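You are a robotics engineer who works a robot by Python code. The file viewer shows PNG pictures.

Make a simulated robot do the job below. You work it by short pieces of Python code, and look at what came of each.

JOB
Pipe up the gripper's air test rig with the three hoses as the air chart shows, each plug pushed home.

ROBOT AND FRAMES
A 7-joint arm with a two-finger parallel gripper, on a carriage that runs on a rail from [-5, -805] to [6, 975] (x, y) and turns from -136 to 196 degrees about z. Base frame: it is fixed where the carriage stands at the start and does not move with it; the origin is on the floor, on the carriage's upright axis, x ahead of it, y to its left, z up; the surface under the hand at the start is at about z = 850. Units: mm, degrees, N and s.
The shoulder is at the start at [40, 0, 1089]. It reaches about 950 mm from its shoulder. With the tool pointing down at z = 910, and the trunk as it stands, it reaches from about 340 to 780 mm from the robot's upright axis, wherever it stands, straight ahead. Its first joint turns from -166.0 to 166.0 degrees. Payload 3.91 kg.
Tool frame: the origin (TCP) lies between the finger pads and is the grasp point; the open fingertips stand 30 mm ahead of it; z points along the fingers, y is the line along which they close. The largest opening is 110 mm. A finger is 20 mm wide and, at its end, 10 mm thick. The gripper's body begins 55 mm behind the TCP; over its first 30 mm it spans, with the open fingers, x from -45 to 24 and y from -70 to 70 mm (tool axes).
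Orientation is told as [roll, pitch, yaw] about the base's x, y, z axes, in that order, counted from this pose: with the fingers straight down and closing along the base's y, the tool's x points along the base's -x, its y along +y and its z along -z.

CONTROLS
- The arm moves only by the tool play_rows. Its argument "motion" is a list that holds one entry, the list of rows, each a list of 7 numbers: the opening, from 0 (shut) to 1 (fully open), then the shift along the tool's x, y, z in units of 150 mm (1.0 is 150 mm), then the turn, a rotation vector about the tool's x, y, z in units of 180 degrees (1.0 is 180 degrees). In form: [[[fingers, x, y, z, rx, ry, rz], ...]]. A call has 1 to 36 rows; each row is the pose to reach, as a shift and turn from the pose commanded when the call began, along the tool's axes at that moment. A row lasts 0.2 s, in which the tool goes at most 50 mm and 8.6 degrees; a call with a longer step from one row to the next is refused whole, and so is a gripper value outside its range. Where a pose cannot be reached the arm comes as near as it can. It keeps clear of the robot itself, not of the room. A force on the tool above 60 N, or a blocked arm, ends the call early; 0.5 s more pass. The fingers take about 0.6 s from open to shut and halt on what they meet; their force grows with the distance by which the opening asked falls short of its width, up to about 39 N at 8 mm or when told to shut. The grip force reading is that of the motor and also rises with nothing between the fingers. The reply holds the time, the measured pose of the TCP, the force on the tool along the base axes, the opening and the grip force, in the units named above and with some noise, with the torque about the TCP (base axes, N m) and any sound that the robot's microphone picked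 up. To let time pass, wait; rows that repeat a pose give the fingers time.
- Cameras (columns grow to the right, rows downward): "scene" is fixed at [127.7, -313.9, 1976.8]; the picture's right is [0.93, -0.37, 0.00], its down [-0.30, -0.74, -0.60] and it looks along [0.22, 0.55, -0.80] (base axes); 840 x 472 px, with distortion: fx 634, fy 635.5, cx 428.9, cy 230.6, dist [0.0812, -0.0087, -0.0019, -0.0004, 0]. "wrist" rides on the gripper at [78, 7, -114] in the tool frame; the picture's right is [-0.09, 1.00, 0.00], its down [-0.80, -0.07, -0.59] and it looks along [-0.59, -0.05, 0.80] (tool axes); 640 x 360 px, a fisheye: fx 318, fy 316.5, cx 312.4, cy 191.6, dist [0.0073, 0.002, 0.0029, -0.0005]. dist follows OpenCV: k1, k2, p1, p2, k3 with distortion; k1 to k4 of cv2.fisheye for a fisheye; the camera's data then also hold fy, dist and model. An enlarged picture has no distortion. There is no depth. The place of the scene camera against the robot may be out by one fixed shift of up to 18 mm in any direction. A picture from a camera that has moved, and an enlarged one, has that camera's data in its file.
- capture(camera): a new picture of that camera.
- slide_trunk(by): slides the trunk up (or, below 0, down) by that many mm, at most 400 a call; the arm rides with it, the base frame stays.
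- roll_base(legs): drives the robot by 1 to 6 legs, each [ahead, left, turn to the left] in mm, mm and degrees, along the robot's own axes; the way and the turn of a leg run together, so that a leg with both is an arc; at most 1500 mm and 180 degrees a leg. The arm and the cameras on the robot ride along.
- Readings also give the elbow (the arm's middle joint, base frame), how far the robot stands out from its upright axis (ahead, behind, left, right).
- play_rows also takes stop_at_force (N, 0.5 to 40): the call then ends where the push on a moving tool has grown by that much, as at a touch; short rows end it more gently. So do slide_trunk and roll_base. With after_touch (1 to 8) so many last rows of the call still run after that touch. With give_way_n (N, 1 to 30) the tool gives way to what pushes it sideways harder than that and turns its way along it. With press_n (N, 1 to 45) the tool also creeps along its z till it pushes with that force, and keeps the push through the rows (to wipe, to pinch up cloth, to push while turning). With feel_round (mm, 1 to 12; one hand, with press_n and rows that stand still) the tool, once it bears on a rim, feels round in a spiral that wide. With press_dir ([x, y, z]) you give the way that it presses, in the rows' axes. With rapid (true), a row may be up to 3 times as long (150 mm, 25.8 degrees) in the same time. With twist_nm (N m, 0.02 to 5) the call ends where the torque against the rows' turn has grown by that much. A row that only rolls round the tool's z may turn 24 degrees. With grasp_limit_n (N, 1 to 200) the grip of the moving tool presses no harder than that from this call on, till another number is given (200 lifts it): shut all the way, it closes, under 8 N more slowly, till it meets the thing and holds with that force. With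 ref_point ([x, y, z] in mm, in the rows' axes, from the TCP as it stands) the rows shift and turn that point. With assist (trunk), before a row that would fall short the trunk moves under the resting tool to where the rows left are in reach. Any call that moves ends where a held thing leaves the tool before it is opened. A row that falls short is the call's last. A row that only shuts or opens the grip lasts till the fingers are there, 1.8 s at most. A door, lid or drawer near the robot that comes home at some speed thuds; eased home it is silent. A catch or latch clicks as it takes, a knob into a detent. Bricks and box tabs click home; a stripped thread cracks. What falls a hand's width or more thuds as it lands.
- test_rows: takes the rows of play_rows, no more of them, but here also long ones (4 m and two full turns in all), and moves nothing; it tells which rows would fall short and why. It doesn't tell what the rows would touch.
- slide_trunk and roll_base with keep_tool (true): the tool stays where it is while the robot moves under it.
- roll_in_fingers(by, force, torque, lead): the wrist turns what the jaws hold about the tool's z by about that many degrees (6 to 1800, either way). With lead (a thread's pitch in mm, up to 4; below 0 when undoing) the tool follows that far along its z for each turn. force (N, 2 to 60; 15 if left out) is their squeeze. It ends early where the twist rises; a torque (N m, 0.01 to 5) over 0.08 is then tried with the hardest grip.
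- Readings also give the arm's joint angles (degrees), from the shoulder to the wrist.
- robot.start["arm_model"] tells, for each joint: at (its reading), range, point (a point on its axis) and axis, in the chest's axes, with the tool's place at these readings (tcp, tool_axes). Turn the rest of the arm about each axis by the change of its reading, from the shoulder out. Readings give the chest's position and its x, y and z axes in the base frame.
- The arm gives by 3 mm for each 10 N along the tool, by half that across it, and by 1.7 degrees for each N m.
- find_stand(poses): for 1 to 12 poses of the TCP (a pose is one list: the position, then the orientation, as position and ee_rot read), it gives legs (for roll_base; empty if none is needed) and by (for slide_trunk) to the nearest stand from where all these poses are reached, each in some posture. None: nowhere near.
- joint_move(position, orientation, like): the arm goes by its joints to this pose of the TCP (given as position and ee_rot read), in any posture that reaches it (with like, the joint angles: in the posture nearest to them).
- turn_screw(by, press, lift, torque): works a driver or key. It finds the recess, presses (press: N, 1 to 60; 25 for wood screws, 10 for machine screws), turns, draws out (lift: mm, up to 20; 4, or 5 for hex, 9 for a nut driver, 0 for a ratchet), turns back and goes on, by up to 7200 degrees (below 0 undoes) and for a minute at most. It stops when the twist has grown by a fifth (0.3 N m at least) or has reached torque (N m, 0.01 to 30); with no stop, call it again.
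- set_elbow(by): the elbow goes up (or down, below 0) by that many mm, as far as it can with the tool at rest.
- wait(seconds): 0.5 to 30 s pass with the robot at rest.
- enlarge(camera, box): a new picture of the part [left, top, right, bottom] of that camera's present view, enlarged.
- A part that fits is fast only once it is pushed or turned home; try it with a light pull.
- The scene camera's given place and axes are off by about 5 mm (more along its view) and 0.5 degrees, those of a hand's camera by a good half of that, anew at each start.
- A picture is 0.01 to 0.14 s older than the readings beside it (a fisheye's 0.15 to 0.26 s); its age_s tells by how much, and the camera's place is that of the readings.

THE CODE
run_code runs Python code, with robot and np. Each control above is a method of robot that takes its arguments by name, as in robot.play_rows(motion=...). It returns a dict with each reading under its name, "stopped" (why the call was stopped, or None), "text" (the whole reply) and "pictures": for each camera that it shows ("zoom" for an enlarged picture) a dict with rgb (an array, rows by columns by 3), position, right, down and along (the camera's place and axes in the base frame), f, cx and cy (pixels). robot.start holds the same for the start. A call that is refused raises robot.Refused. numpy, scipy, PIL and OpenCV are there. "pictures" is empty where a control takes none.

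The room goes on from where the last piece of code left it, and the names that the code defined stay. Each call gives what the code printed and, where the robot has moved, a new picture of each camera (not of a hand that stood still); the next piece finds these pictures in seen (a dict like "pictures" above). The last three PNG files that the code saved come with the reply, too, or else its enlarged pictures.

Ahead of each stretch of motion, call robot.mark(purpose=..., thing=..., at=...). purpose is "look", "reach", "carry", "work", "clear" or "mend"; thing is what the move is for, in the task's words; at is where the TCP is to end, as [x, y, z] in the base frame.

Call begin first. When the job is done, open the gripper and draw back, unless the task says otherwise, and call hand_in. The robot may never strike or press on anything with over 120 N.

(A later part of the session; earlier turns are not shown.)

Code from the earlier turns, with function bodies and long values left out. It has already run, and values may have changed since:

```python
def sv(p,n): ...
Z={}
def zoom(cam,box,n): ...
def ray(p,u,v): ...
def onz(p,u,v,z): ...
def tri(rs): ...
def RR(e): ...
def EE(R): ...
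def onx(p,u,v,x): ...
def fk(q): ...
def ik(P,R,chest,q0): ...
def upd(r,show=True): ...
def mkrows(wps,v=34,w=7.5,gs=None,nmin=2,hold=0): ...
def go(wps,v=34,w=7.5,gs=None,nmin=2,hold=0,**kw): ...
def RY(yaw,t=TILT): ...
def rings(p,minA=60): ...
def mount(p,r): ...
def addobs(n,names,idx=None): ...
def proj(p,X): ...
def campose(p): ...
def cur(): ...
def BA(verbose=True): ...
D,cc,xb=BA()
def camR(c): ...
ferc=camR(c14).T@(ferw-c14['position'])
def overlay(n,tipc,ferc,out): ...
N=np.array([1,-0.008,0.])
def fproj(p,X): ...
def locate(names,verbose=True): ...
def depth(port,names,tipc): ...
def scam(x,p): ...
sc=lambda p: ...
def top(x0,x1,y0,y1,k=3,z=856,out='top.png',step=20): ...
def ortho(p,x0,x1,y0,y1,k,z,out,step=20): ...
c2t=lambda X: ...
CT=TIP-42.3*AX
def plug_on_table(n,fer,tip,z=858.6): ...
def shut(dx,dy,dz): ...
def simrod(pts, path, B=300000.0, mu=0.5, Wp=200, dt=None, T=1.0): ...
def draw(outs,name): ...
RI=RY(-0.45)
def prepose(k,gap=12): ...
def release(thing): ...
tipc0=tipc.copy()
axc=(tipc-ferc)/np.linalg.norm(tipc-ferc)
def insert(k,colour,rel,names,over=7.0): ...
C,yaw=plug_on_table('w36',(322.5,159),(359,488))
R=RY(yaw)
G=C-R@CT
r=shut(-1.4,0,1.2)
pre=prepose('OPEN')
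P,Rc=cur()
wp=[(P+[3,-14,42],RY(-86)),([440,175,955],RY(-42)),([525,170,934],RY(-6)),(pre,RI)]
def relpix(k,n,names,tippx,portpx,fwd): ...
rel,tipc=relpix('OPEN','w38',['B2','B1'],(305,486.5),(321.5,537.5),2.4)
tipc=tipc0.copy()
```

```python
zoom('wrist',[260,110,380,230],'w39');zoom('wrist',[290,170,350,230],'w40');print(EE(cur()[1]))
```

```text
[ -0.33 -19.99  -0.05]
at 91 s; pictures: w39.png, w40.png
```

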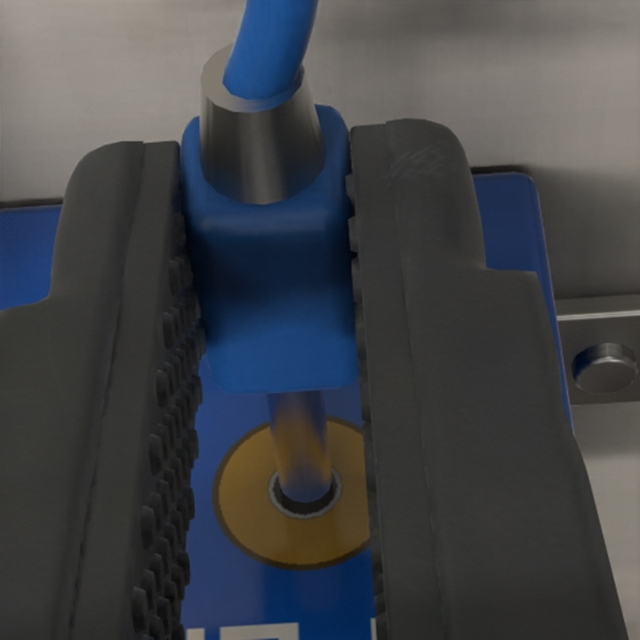

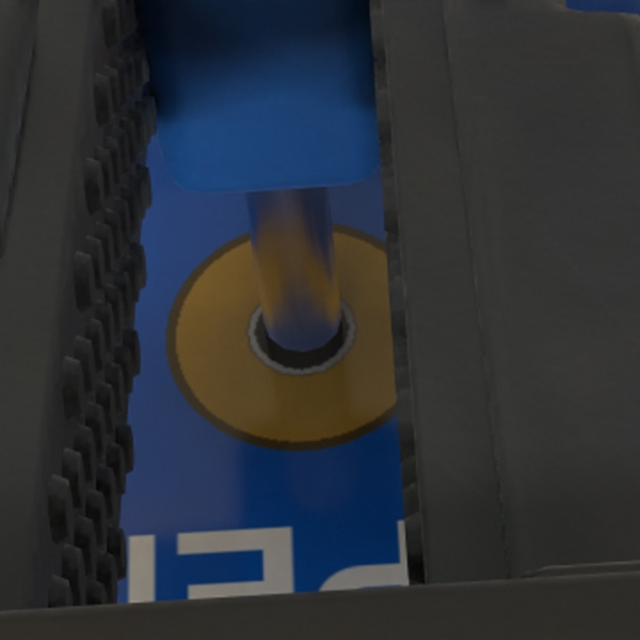

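```python
tipc=tipc0+2.4*axc
P,Rc=cur();d=np.array([0,0.1,1.0])
r=go([(P+d+0.3*N,Rc),(P+d+13*N,Rc)],v=2.0,stop_at_force=8)
depth('OPEN',['B2','B1'],tipc);zoom('wrist',[260,110,380,230],'w41')
```

```text
t 93.2 pos [569.0, 168.3, 925.8] rot [-0.2, -19.7, -0.1] F [-3.2, 0.0, -0.7] T [-0.03, 0.04, -0.05] gap 14.7 gf 38.9 stop None q [-3.9, 31.2, -2.9, 115.2, 2.3, 14.1, -0.3] {"joints allow a turn about the tool's z of": [230.0, -230.0]}
locate ['B2', 'B1'] [-0.68 -1.27  0.38 -0.    0.    0.12] cost 2.5
tip rel port [12.21  0.54  0.21]
at 93 s; pictures: scene, wrist, w41.png
```

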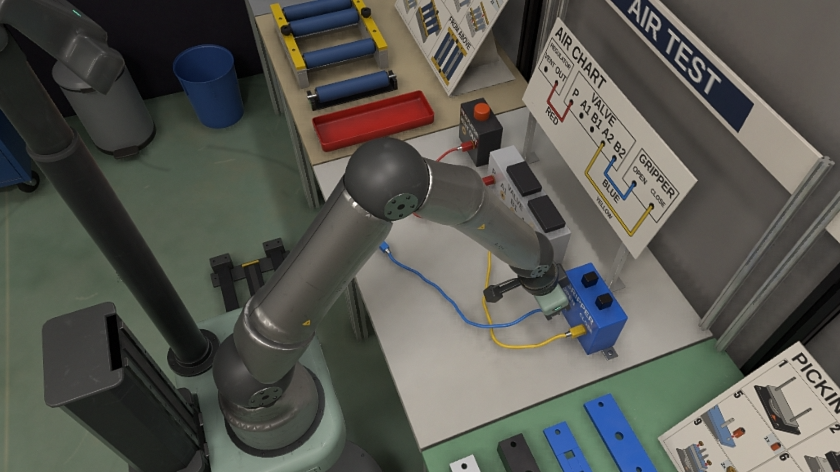

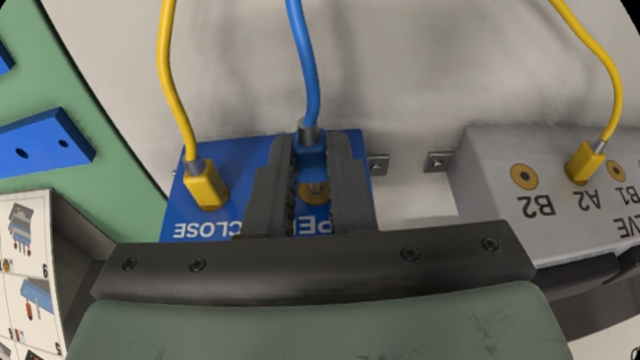

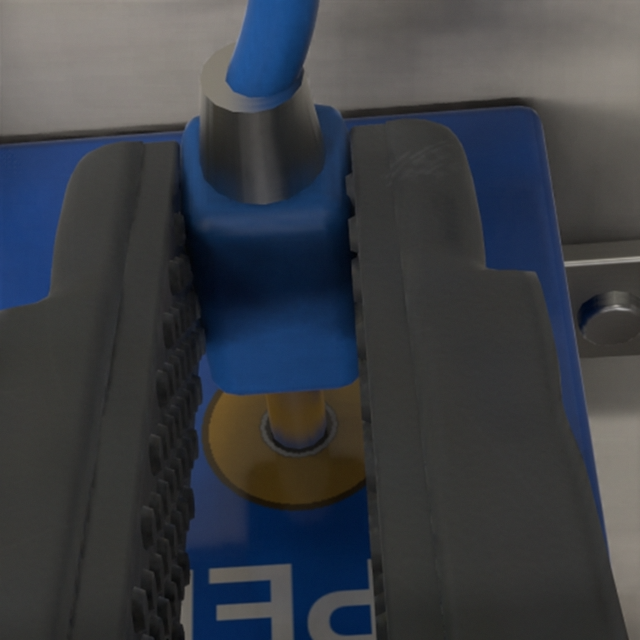

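```python
P,Rc=cur()
r=go([(P+(28.6-12.2+8)*N,Rc)],v=2.5,hold=1,stop_at_force=30)
depth('OPEN',['B2','B1'],tipc);zoom('wrist',[260,110,380,230],'home')
if not r['stopped'] and 'heard' in r and r['wrist_force'][0]<-15:
    P,Rc=cur();robot.mark(purpose='work',thing='light pull on blue plug in OPEN',at=list(P))
    r=go([(P-(-r['wrist_force'][0]/2.3+2.2)*N,Rc)],v=4,hold=2)
    depth('OPEN',['B2','B1'],tipc);zoom('wrist',[260,110,380,230],'pulled')
tipc=tipc0.copy()
top(270,430,370,540,k=4,z=858,out='t2.png')
```

```text
t 96.0 pos [585.8, 168.0, 926.4] rot [-0.2, -18.7, -0.3] F [-25.4, -0.8, 5.6] T [0.01, 0.29, -0.08] gap 14.7 gf 39.5 stop None q [-3.7, 33.2, -2.8, 111.0, 2.3, 17.3, -0.2] {"joints allow a turn about the tool's z of": [230.0, -230.0], 'heard': 'snap'}
locate ['B2', 'B1'] [-0.79  0.15  0.3   0.08  0.02  0.08] cost 1.1
tip rel port [28.11  0.15  0.14]
t 97.7 pos [585.1, 166.5, 925.1] rot [-0.3, -20.3, -0.2] F [7.8, -0.6, -0.9] T [-0.01, -0.08, -0.07] gap 14.7 gf 39.0 stop None q [-3.7, 32.5, -2.8, 112.6, 2.3, 14.7, -0.2] {'mean force': [7.04, -0.25, -0.7], "joints allow a turn about the tool's z of": [230.0, -230.0]}
locate ['B2', 'B1'] [-0.94  0.15 -0.01  0.06  0.04  0.09] cost 1.2
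tip rel port [28.42  0.43  0.1 ]
at 98 s; pictures: scene, wrist, home.png, pulled.png, t2.png
```

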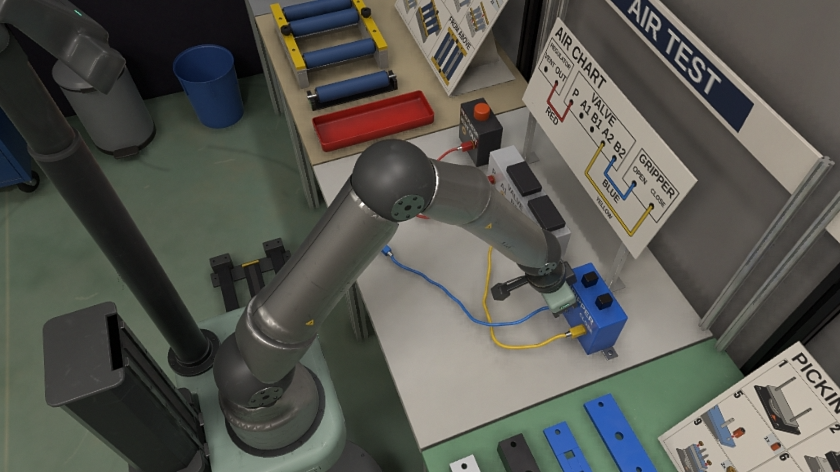

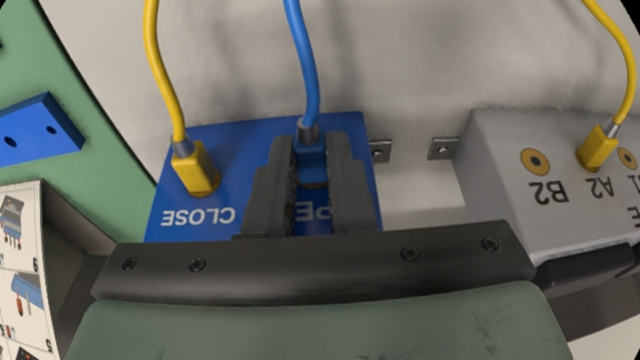

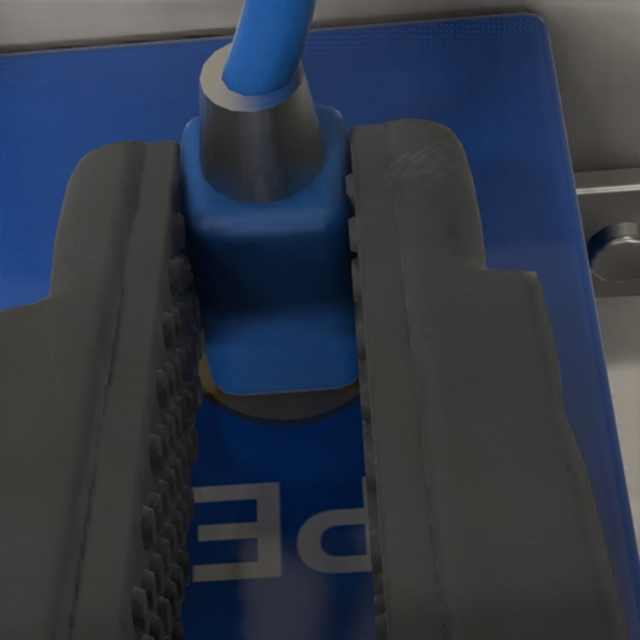

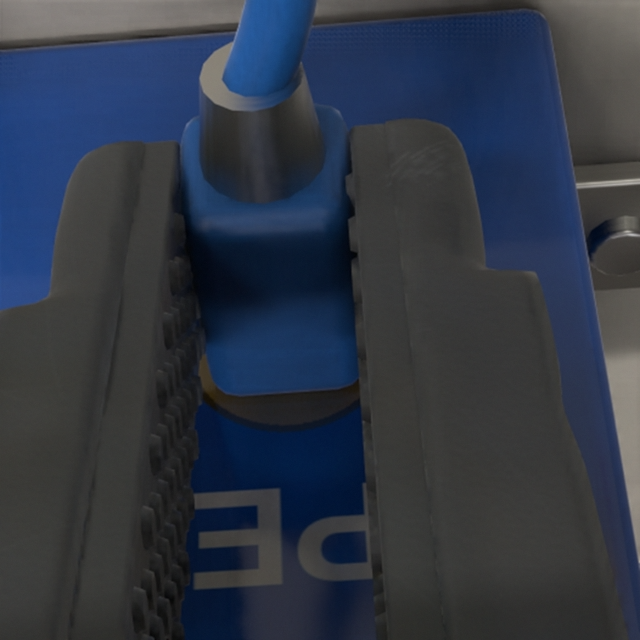

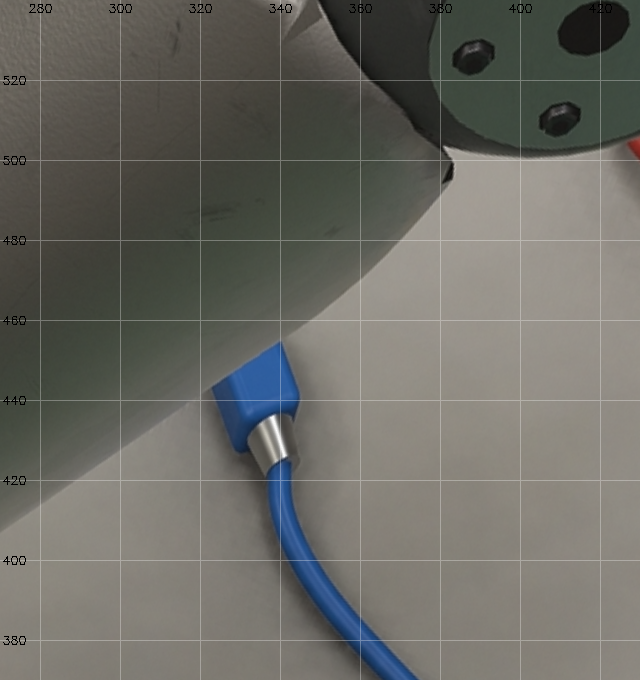

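```python
C=np.array([332.2,443.6,858.5]);R=RY(109);G=C-R@CT;print(G)
P,Rc=cur()
mk=lambda P,Rc:[(P-45*Rc[:,2],Rc),([505,230,995],RY(28)),([365,395,968],RY(96)),(G-35*R[:,2],R)]
t=robot.test_rows(motion=[mkrows(mk(P,Rc)+[(G,R)])])['text'];print(t)
if t.startswith('every'):
    P,Rc=release('blue plug in OPEN')
    robot.mark(purpose='reach',thing='blue hose, free plug',at=list(G))
    go(mk(P,Rc))
    zoom('wrist',[240,60,380,200],'w42')
```

```text
[335.21 434.87 882.34]
every row is in reach
t 98.7 pos [585.1, 166.5, 925.1] rot [-0.3, -20.2, -0.3] F [-0.6, 0.8, -0.3] T [0.03, 0.01, -0.01] gap 29.7 gf 0.1 stop None q [-3.8, 32.6, -2.9, 112.5, 2.3, 14.8, -0.2] {'mean force': [0.23, 0.05, -0.09], "joints allow a turn about the tool's z of": [230.0, -230.0]}
t 103.0 pos [334.3, 423.3, 916.9] rot [0.3, -20.1, 109.3] F [-0.2, -0.4, 0.3] T [-0.01, 0.01, 0.03] gap 29.7 gf 0.1 stop None q [5.2, 31.6, 42.6, 131.1, -3.1, 20.1, -74.2] {"joints allow a turn about the tool's z of": [310.0, -160.0]}
at 103 s; pictures: scene, wrist, w42.png
```

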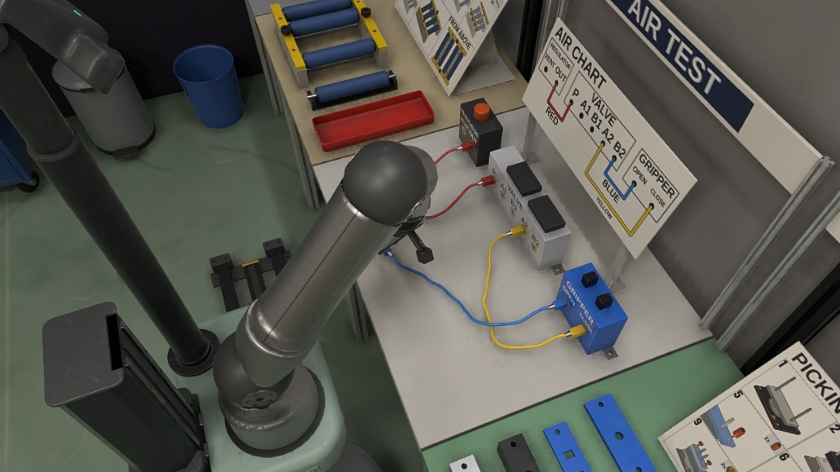

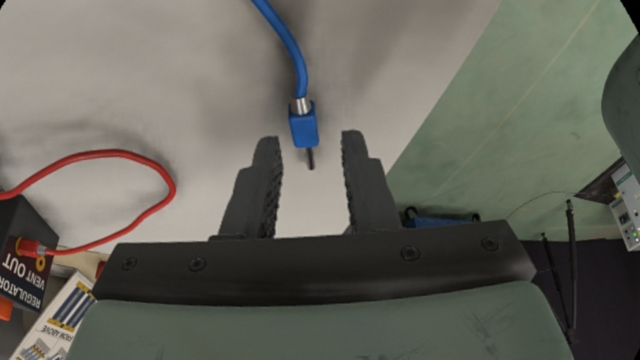

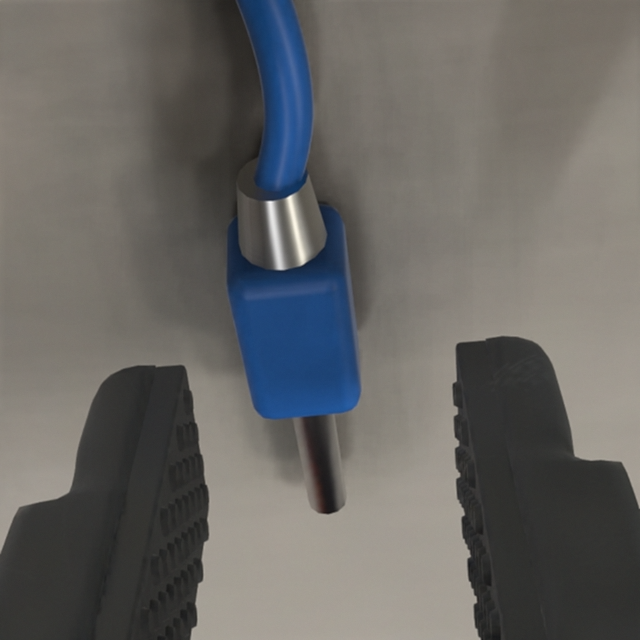

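```python
C,yaw=plug_on_table('w42',(273.5,178),(326.5,500))
print(cur()[0])
R=RY(yaw);G=C-R@CT;print(G)
r=go([(G-18*R[:,2],R),(G+[0,0,0.4],R)],v=8,stop_at_force=5)
zoom('wrist',[260,110,380,230],'w43');overlay('w43',tipc,ferc,'w43.png');print(cur()[0])
zoom('scene',[470,205,570,305],'s9')
```

```text
fer [339.65 421.42 858.6 ] tip [317.19 483.02 858.6 ] len 65.6 C [331.57 443.58 858.6 ] yaw 110.0
[335.08 420.98 916.81]
[334.73 434.9  882.44]
t 105.1 pos [334.5, 436.3, 883.5] rot [-0.1, -19.9, 109.6] F [0.4, 0.3, 0.4] T [-0.02, 0.02, 0.04] gap 29.7 gf 0.0 stop None q [-1.5, 36.1, 37.2, 129.9, -5.7, 15.4, -71.9] {"joints allow a turn about the tool's z of": [310.0, -160.0]}
[335.63 435.05 883.15]
at 105 s; pictures: scene, wrist, w43.png, s9.png
```

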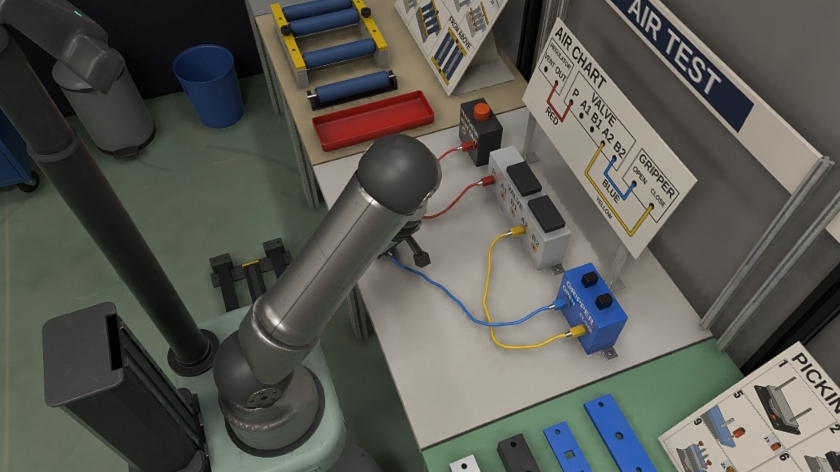

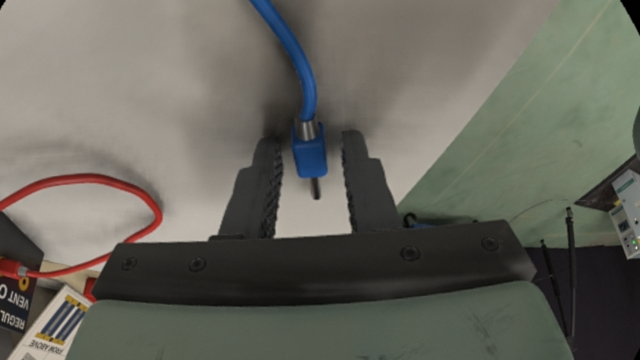

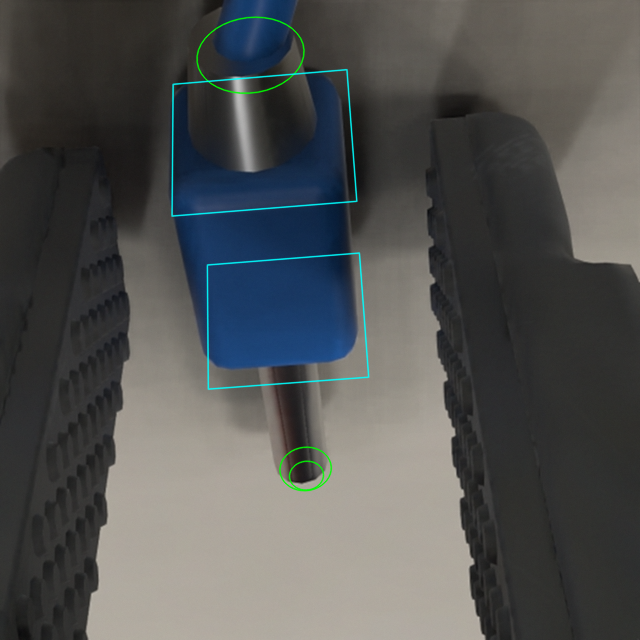

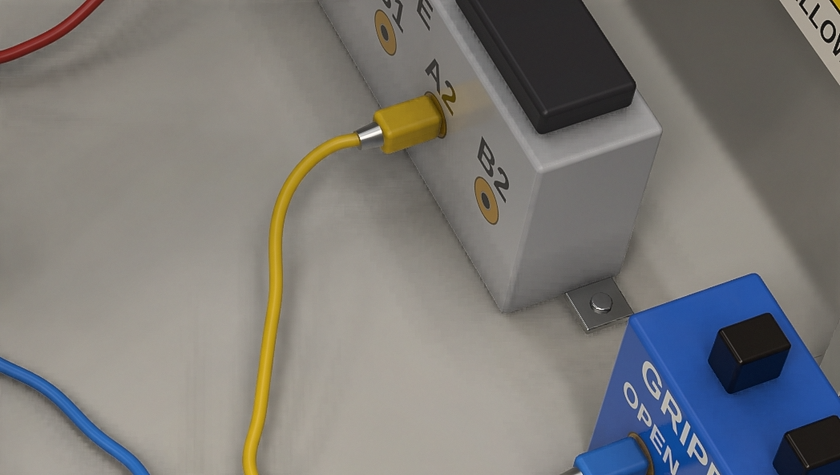

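```python
r=shut(0.6,-0.5,0.8)
assert 13<r['finger_gap']<17
print(cur()[0])
pre=prepose('B2');P,Rc=cur()
robot.mark(purpose='carry',thing='blue hose plug to valve B2',at=list(pre))
wp=[(P+[12,-20,42],RY(102)),([430,350,965],RY(50)),([532,309,953],RY(6)),(pre,RI)]
print(robot.test_rows(motion=[mkrows(wp)])['text'])
go(wp,v=28)
zoom('wrist',[260,110,380,230],'w44');overlay('w44',tipc,ferc,'o1.png');print(cur()[0],EE(cur()[1]),pre)
depth('B2',['B1','A1','VENT'],tipc)
```

```text
t 105.9 pos [335.9, 436.3, 883.8] rot [-0.2, -19.9, 109.7] F [1.4, 0.4, -0.3] T [-0.01, 0.01, 0.02] gap 14.9 gf 38.7 stop None q [-1.4, 36.2, 37.2, 129.8, -5.8, 15.5, -72.0] {'mean force': [0.08, -0.1, -0.06], "joints allow a turn about the tool's z of": [310.0, -160.0]}
[335.74 433.77 882.73]
every row is in reach
t 110.0 pos [547.0, 310.0, 924.6] rot [0.1, -20.0, -0.1] F [-0.2, -0.2, -0.4] T [0.01, -0.04, -0.01] gap 14.9 gf 39.2 stop None q [-32.7, 32.6, -16.5, 114.8, 8.2, 14.9, 12.6] {"joints allow a turn about the tool's z of": [210.0, -250.0]}
[547.44 311.89 925.57] [  0.09 -20.27  -0.03] [547.4  306.84 924.79]
locate ['B1', 'A1'] [-0.73 -0.75 -0.87 -0.03  0.09 -0.01] cost 1.9
tip rel port [-12.74   4.75  -0.09]
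at 110 s; pictures: scene, wrist, w44.png, o1.png
```

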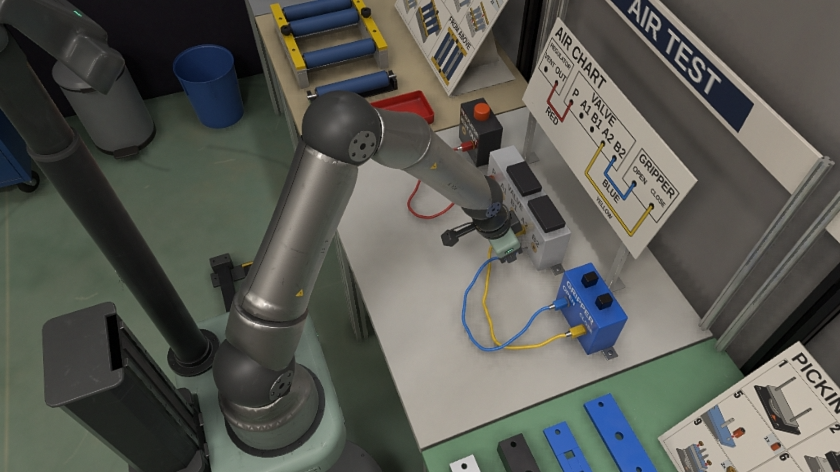

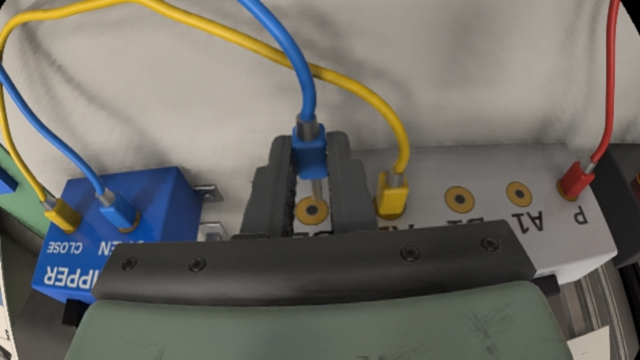

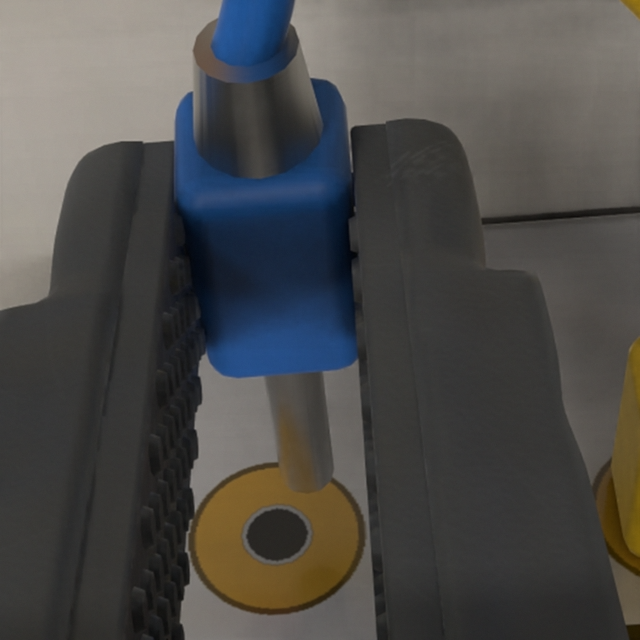

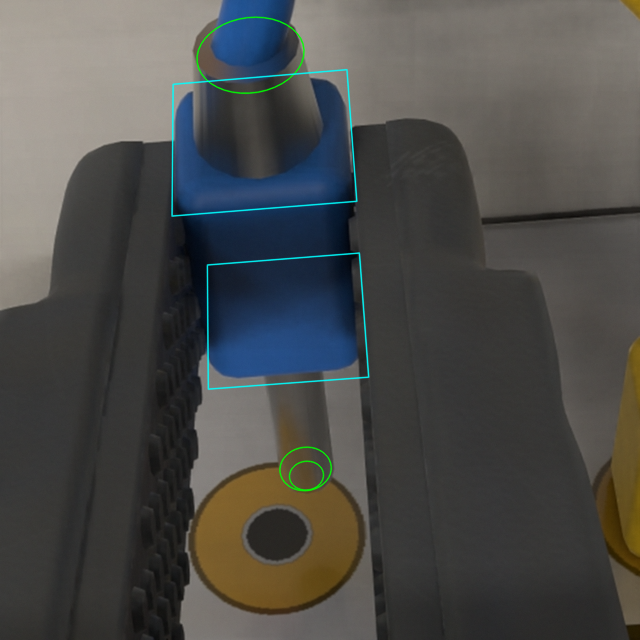

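```python
rel,tipc=relpix('B2','w44',['B1','A1'],(306.5,475),(277,534),-1.0)
P,Rc=cur()
robot.mark(purpose='work',thing='push blue hose plug home in B2',at=list(P-rel+28.6*N))
go([(P-rel-4*N+[0,0,0.15],Rc)],v=4)
zoom('wrist',[260,110,380,230],'w45');depth('B2',['B1','A1'],tipc)
```

```text
locate ['B1', 'A1'] [-0.73 -0.75 -0.87 -0.03  0.09 -0.01] cost 1.9
hole [610.93 306.78 901.12] [610.93 306.55 900.95] rel [-13.44   4.61   0.17]
t 111.2 pos [557.4, 304.8, 923.9] rot [0.1, -20.0, 0.0] F [0.6, -0.4, -1.1] T [-0.02, 0.01, -0.06] gap 14.9 gf 39.0 stop None q [-30.9, 33.2, -15.7, 113.2, 8.3, 15.6, 11.6] {"joints allow a turn about the tool's z of": [210.0, -250.0]}
locate ['B1', 'A1'] [-0.38 -0.06  0.61  0.05 -0.02  0.04] cost 0.7
tip rel port [-3.15  0.2   0.47]
at 111 s; pictures: scene, wrist, w45.png
```

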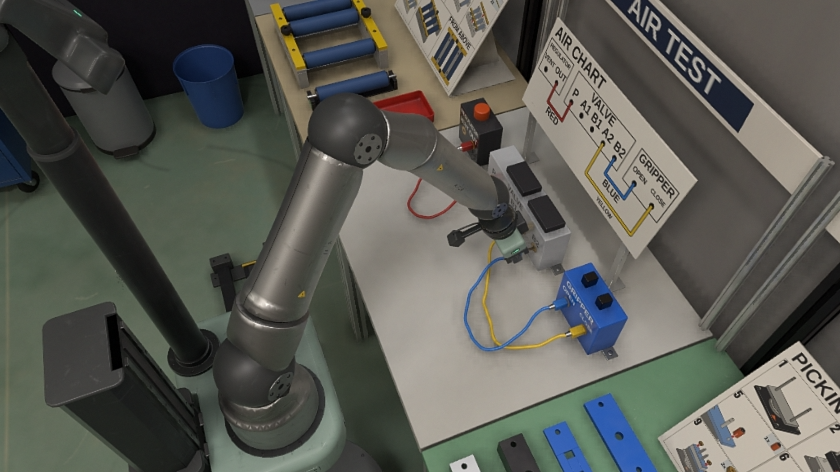

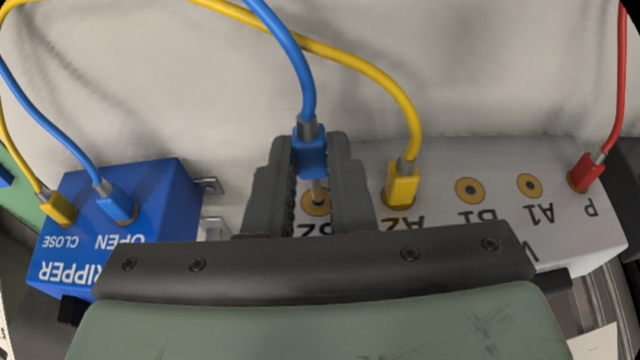

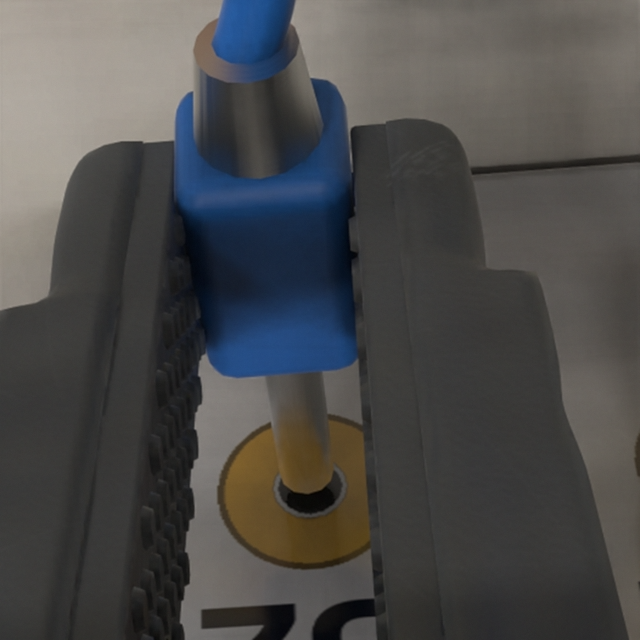

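```python
P,Rc=cur()
r=go([(P+16*N+[0,0.15,0],Rc)],v=3,stop_at_force=7)
t=depth('B2',['B1','A1'],tipc)
if not r['stopped']:
    P,Rc=cur()
    r=go([(P+(28.6-t[0]+7.5)*N,Rc)],v=2.5,hold=1,stop_at_force=30)
    depth('B2',['B1','A1'],tipc);zoom('wrist',[260,110,380,230],'home')
    if not r['stopped'] and 'heard' in r and r['wrist_force'][0]<-15:
        P,Rc=cur();robot.mark(purpose='work',thing='light pull on blue plug in B2',at=list(P))
        r=go([(P-(-r['wrist_force'][0]/2.3+1.8)*N,Rc)],v=4,hold=2)
        depth('B2',['B1','A1'],tipc)
zoom('wrist',[260,110,380,230],'pulled')
```

```text
t 113.0 pos [569.6, 305.9, 926.6] rot [0.2, -19.9, 0.3] F [-4.5, 1.5, 0.3] T [0.05, 0.07, 0.09] gap 14.9 gf 38.5 stop None q [-29.6, 34.5, -15.0, 110.5, 8.3, 17.2, 10.9] {"joints allow a turn about the tool's z of": [210.0, -250.0]}
locate ['B1', 'A1'] [-0.46 -0.69 -0.33 -0.    0.04 -0.01] cost 0.8
tip rel port [9.76 0.16 0.51]
t 116.0 pos [589.1, 305.1, 925.2] rot [0.0, -19.0, -0.2] F [-24.1, 1.6, 3.0] T [0.06, 0.35, -0.03] gap 14.9 gf 38.7 stop None q [-28.5, 36.7, -14.7, 105.8, 8.4, 20.6, 10.8] {"joints allow a turn about the tool's z of": [210.0, -240.0], 'heard': 'snap'}
locate ['B1', 'A1'] [ 0.61 -1.34  0.08 -0.02 -0.03 -0.1 ] cost 2.1
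tip rel port [28.02 -0.05  0.83]
t 117.7 pos [589.1, 304.8, 924.6] rot [0.2, -20.3, -0.2] F [3.9, 3.6, 0.7] T [0.11, 0.02, 0.07] gap 14.9 gf 38.8 stop None q [-28.9, 36.2, -14.9, 107.2, 8.4, 18.3, 11.0] {'mean force': [4.16, 3.14, -0.22], "joints allow a turn about the tool's z of": [210.0, -240.0]}
locate ['B1', 'A1'] [-0.4  -0.99  0.08  0.02  0.01 -0.02] cost 1.2
tip rel port [28.    0.06  0.93]
at 118 s; pictures: scene, wrist, home.png, pulled.png
```

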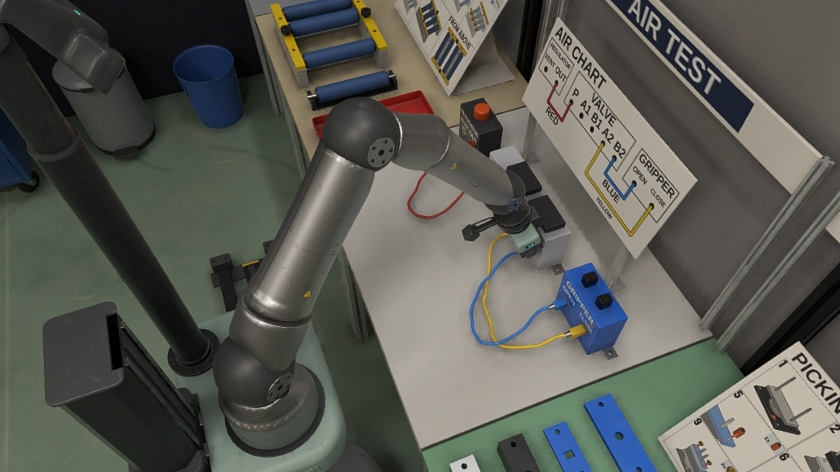

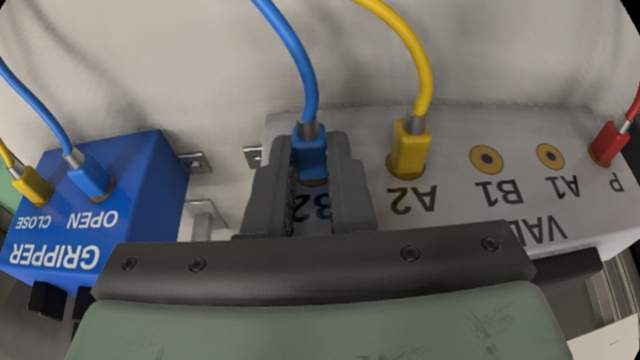

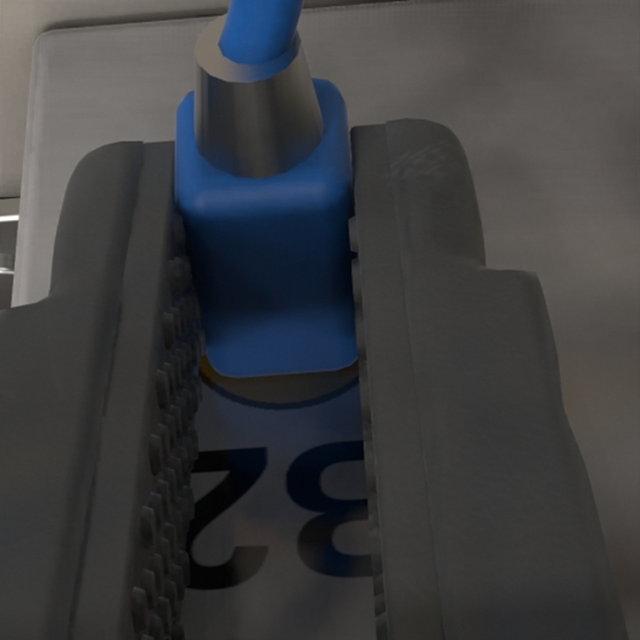

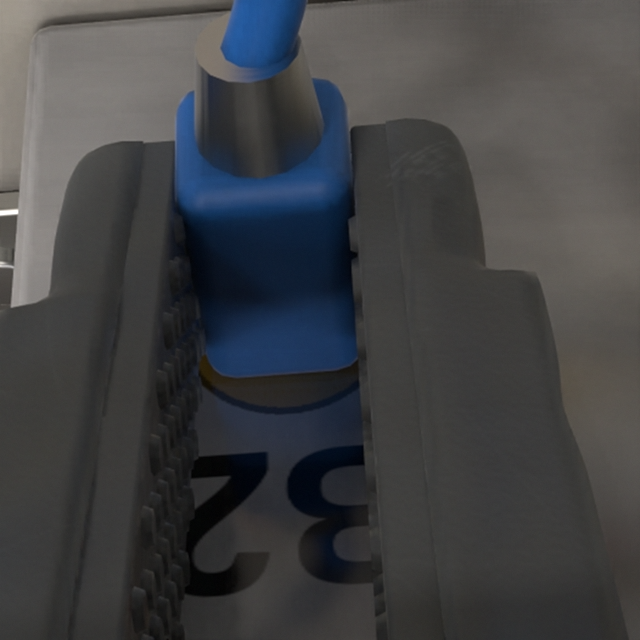

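```python
P,Rc=release('blue plug in B2')
robot.mark(purpose='clear',thing='air test rig',at=[410,330,1100])
go([(P-50*Rc[:,2],Rc),([410,330,1100],RY(0,15))],gs=[.27,1.0])
zoom('scene',[430,110,560,250],'f1');zoom('scene',[480,215,630,365],'f2');zoom('wrist',[90,80,560,240],'f3')
```

```text
t 118.7 pos [589.1, 304.8, 924.6] rot [0.2, -20.2, -0.3] F [0.4, -0.1, 0.1] T [-0.01, -0.03, 0.01] gap 29.7 gf 0.0 stop None q [-28.8, 36.2, -14.9, 107.1, 8.4, 18.5, 11.0] {'mean force': [0.26, -0.27, -0.07], "joints allow a turn about the tool's z of": [210.0, -240.0]}
t 121.2 pos [405.7, 327.7, 1099.5] rot [0.0, -14.9, 0.0] F [-0.1, 0.1, 1.0] T [0.02, -0.01, 0.01] gap 109.9 gf 0.1 stop None q [-49.1, 0.3, -20.6, 124.4, -10.4, 42.7, 35.4] {"joints allow a turn about the tool's z of": [130.0, -200.0]}
at 121 s; pictures: scene, wrist, f1.png, f2.png, f3.png
```

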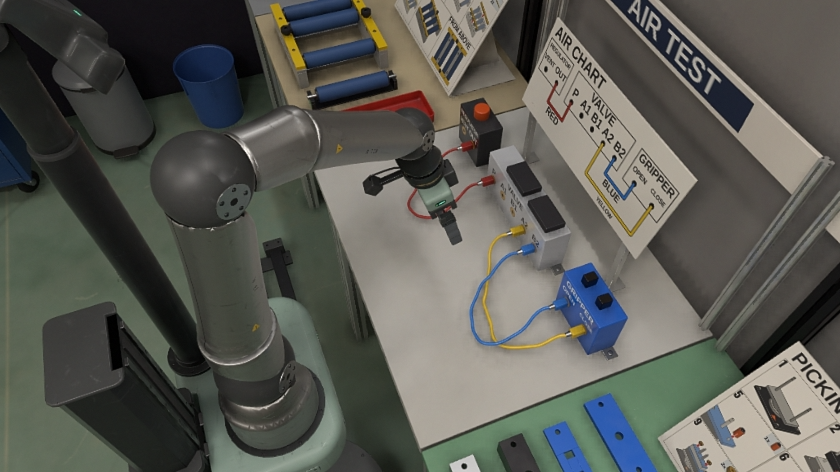

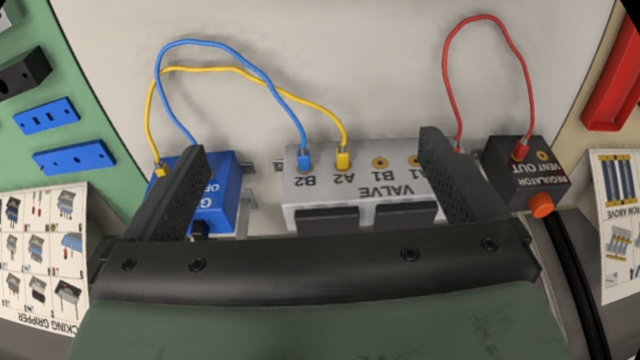

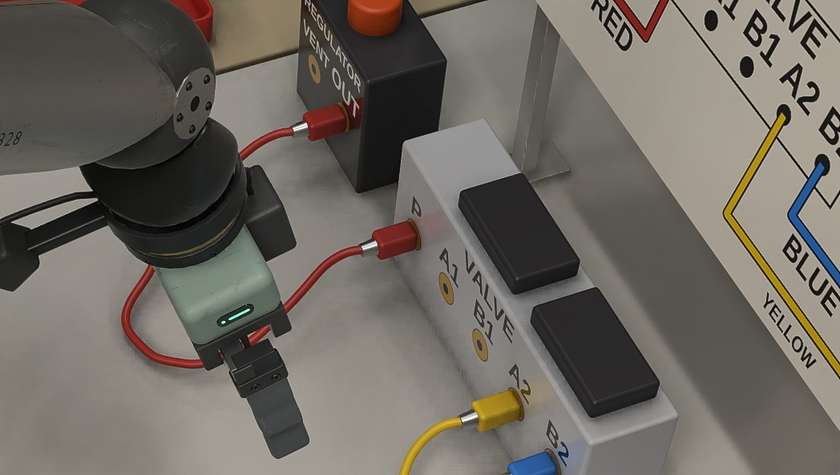

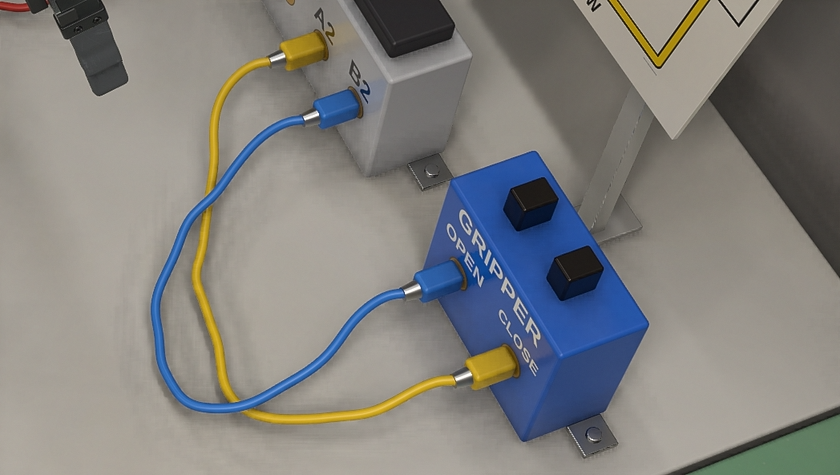

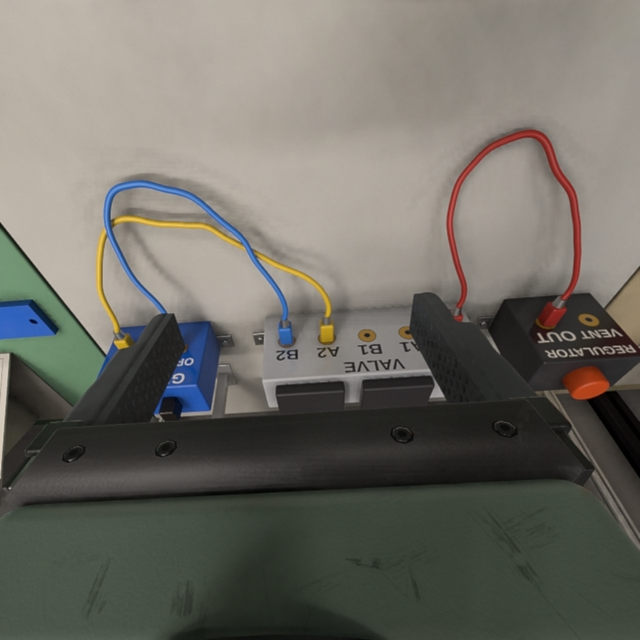

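Request:
hand_in()

```text
Handed in.
```

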